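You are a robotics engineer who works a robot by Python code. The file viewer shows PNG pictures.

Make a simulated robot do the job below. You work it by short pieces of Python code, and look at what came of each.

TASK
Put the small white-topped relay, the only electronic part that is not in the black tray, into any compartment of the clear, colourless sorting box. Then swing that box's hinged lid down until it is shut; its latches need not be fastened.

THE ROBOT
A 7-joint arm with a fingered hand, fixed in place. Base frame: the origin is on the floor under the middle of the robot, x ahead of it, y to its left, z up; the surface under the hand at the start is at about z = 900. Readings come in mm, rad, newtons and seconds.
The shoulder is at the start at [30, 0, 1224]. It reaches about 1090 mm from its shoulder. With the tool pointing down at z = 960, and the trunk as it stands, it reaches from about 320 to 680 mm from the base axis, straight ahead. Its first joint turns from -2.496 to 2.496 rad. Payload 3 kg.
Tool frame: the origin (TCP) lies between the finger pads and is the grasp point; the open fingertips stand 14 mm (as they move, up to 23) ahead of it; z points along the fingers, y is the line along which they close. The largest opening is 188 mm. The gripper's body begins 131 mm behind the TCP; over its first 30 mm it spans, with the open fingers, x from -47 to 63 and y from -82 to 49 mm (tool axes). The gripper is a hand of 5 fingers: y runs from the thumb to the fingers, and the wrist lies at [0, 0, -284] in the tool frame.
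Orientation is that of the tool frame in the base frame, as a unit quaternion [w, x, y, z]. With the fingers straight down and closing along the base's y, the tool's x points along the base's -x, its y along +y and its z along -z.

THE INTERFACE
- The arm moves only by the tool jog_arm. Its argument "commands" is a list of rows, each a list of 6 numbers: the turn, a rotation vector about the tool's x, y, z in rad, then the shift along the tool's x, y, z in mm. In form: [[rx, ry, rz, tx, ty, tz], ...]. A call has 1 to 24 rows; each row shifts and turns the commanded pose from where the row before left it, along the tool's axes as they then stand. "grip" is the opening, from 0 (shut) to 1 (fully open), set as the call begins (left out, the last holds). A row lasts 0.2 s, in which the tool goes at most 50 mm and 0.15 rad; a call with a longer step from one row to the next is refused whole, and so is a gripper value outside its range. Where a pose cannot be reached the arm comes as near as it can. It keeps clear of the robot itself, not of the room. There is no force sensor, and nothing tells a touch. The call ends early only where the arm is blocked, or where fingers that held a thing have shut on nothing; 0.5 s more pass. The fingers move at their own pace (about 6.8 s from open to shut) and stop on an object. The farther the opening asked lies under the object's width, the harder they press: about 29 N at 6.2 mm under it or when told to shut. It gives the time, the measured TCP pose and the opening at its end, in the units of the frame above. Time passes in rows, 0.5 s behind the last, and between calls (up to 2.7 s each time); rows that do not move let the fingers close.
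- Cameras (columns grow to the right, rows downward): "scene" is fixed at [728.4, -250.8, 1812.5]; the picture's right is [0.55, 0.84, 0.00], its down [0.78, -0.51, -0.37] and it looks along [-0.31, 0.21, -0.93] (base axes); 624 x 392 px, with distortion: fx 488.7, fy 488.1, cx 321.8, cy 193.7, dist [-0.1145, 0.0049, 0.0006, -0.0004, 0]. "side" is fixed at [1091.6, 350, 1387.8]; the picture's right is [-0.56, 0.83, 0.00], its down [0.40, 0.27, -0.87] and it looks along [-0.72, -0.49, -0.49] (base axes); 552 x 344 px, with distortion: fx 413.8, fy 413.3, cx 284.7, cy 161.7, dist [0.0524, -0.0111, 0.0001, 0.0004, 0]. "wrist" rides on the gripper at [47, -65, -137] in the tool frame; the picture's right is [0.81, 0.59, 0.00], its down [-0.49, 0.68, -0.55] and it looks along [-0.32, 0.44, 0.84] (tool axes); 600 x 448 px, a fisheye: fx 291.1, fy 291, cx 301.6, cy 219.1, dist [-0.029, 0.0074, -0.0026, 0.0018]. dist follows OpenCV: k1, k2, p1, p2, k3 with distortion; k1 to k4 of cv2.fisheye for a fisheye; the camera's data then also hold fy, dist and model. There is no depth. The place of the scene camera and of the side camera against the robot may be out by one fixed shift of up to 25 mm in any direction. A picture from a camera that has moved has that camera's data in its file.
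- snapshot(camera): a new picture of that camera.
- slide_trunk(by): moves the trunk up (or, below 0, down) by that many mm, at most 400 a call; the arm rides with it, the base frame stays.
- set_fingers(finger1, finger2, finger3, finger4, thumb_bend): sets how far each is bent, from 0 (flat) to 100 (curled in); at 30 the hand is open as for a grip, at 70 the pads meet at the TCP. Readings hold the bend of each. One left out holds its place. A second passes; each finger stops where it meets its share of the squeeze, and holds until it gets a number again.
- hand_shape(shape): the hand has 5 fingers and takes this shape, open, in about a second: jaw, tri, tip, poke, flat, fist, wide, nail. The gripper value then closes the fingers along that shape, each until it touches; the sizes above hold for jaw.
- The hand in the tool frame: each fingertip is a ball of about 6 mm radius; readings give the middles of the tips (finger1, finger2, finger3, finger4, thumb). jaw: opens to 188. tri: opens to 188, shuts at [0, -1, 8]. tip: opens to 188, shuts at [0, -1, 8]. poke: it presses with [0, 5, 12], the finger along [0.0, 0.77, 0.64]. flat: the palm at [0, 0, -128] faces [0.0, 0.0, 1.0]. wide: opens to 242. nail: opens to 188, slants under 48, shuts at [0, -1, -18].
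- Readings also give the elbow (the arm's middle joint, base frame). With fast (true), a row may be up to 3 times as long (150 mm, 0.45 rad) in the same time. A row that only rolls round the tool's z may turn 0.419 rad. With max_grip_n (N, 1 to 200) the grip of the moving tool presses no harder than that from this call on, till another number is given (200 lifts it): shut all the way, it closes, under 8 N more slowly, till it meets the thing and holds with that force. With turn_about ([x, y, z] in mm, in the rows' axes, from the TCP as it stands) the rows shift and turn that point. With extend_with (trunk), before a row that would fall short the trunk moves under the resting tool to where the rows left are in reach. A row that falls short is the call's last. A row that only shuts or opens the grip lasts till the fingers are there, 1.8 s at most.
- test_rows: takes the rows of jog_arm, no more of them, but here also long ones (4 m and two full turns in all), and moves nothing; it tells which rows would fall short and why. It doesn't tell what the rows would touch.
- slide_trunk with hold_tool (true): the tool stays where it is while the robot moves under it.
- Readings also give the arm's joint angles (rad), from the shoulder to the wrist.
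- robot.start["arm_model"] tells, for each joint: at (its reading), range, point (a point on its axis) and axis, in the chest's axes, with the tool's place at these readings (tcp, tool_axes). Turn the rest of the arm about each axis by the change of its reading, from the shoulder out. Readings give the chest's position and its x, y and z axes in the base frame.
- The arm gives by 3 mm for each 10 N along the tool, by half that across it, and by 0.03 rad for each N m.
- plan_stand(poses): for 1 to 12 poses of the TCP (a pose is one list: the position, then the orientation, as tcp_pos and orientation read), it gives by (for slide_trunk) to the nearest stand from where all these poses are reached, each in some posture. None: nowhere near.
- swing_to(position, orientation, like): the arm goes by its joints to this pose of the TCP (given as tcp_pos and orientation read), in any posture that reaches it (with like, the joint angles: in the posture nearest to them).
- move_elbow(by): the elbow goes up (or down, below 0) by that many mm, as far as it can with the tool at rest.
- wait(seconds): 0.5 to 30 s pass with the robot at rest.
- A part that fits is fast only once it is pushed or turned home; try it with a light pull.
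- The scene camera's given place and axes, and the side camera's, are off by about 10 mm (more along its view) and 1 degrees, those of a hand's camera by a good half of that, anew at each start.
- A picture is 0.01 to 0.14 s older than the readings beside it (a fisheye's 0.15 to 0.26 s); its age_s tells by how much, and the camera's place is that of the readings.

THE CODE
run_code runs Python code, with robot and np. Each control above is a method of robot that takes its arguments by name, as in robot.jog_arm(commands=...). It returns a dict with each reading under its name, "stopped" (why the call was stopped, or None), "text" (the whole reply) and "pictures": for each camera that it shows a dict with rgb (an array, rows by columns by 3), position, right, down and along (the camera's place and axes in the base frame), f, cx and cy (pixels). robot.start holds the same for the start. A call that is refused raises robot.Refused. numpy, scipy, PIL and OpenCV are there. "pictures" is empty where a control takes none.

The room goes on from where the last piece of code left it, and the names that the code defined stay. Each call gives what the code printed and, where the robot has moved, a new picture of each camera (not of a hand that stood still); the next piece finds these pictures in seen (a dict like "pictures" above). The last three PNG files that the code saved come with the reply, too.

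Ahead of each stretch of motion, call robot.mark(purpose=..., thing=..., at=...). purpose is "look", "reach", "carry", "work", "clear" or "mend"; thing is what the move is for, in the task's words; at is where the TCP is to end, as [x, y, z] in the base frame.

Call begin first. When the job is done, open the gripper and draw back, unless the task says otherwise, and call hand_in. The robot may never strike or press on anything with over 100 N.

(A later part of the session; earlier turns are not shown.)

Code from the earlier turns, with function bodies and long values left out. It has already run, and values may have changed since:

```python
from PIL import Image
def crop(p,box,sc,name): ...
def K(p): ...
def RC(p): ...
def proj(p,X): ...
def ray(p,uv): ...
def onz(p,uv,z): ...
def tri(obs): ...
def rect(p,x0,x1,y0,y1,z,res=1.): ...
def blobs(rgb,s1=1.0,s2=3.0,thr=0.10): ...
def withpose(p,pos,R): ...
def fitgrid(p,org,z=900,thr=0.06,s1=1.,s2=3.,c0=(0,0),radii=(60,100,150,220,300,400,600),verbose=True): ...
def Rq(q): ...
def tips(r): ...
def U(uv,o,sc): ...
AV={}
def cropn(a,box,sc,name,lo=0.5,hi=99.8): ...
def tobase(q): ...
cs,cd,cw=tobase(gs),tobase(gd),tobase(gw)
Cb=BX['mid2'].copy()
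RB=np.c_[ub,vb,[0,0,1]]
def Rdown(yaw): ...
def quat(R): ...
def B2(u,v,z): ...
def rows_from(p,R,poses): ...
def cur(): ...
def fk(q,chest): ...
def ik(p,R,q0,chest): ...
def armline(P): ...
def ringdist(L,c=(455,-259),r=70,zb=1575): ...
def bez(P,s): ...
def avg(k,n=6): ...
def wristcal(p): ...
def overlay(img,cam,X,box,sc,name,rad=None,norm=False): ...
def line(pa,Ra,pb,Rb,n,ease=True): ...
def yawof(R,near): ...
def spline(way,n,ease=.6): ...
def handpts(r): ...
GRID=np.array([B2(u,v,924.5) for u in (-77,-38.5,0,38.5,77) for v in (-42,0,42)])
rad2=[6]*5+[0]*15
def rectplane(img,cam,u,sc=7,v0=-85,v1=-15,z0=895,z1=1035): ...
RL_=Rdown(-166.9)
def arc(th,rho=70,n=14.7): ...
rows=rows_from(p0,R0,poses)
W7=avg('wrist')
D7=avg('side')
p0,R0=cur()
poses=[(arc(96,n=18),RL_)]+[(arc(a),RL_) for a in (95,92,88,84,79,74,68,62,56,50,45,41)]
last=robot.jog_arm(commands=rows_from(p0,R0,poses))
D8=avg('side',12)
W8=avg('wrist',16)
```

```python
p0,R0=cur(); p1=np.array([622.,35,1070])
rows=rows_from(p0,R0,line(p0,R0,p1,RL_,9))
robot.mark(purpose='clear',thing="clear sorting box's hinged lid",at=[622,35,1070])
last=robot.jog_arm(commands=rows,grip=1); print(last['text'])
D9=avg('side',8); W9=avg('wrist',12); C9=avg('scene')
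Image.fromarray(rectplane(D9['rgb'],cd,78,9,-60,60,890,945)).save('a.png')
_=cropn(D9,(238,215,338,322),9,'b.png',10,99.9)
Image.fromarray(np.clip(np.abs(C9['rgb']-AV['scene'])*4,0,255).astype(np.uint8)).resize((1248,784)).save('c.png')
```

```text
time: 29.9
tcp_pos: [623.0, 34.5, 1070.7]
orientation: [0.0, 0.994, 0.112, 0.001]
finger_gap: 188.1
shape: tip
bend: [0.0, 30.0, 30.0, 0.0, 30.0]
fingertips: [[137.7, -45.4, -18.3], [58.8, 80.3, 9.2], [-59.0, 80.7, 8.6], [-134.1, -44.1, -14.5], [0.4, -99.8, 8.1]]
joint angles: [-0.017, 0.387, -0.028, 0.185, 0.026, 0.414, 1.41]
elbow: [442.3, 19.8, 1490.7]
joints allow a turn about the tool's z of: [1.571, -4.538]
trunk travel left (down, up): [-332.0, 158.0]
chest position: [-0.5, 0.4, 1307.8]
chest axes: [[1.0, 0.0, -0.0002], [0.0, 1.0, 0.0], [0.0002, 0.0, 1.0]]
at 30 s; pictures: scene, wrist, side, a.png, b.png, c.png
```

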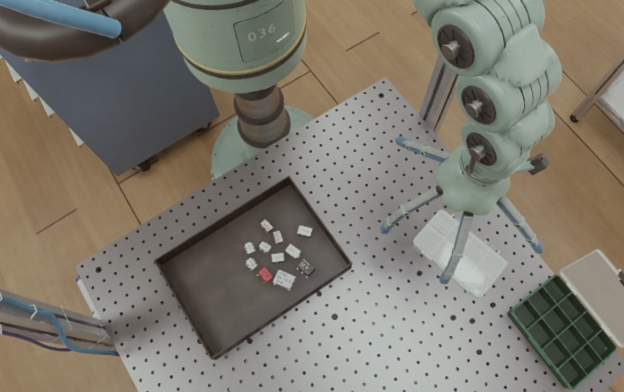

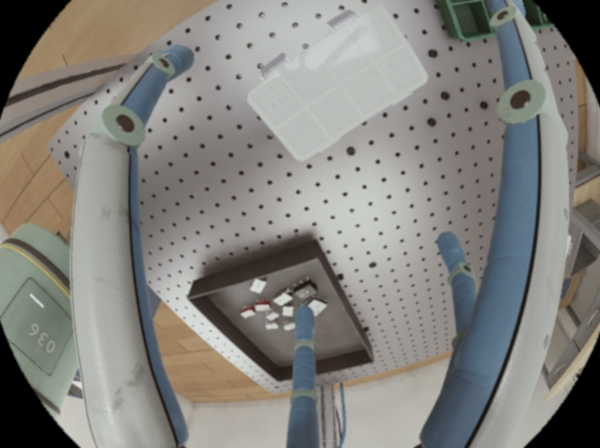

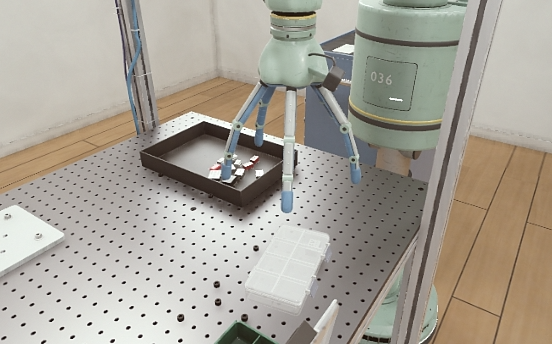

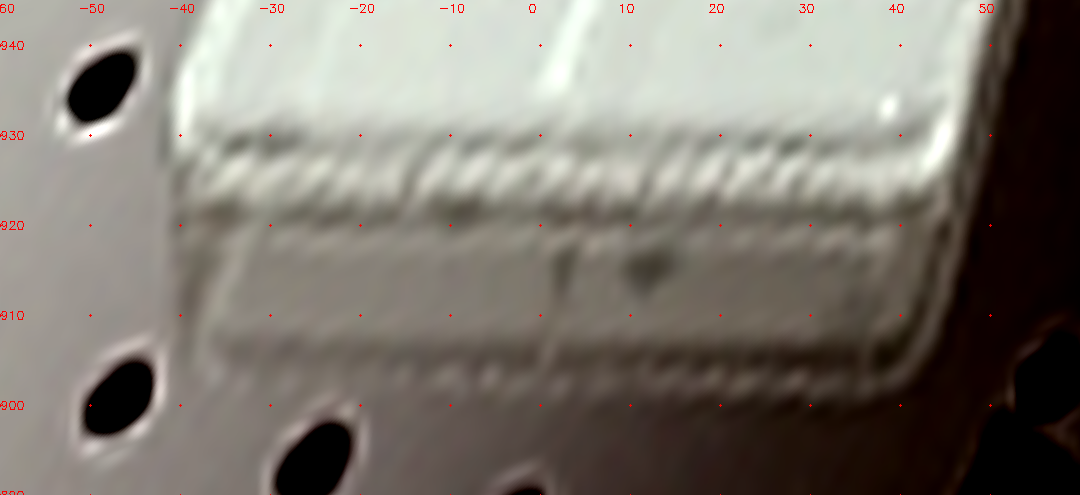

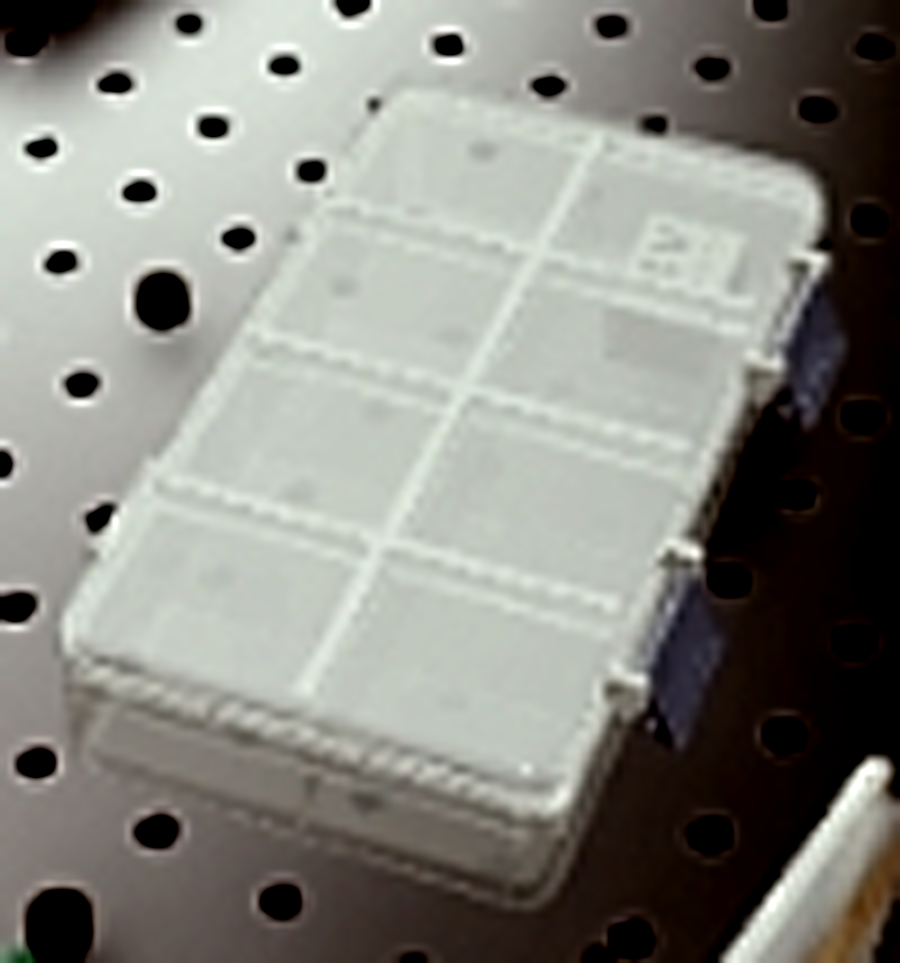

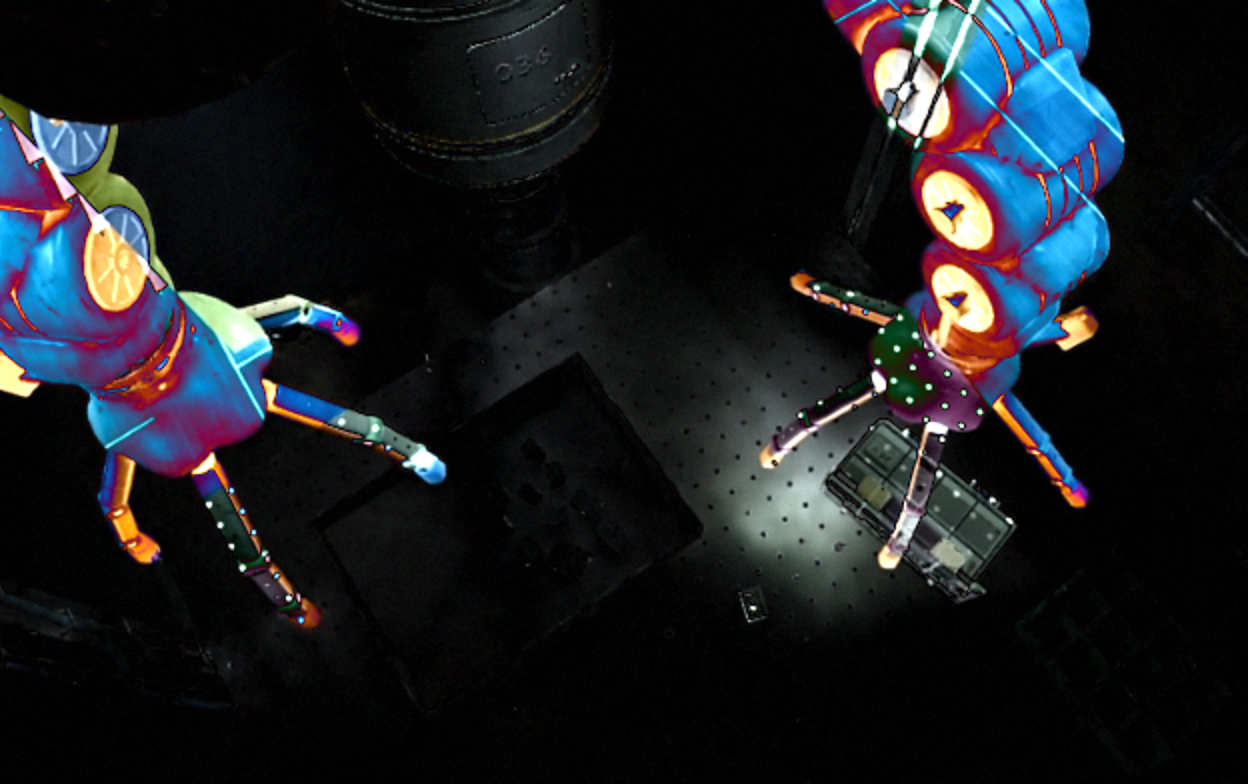

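Request:
hand_in()

```text
Handed in.
```

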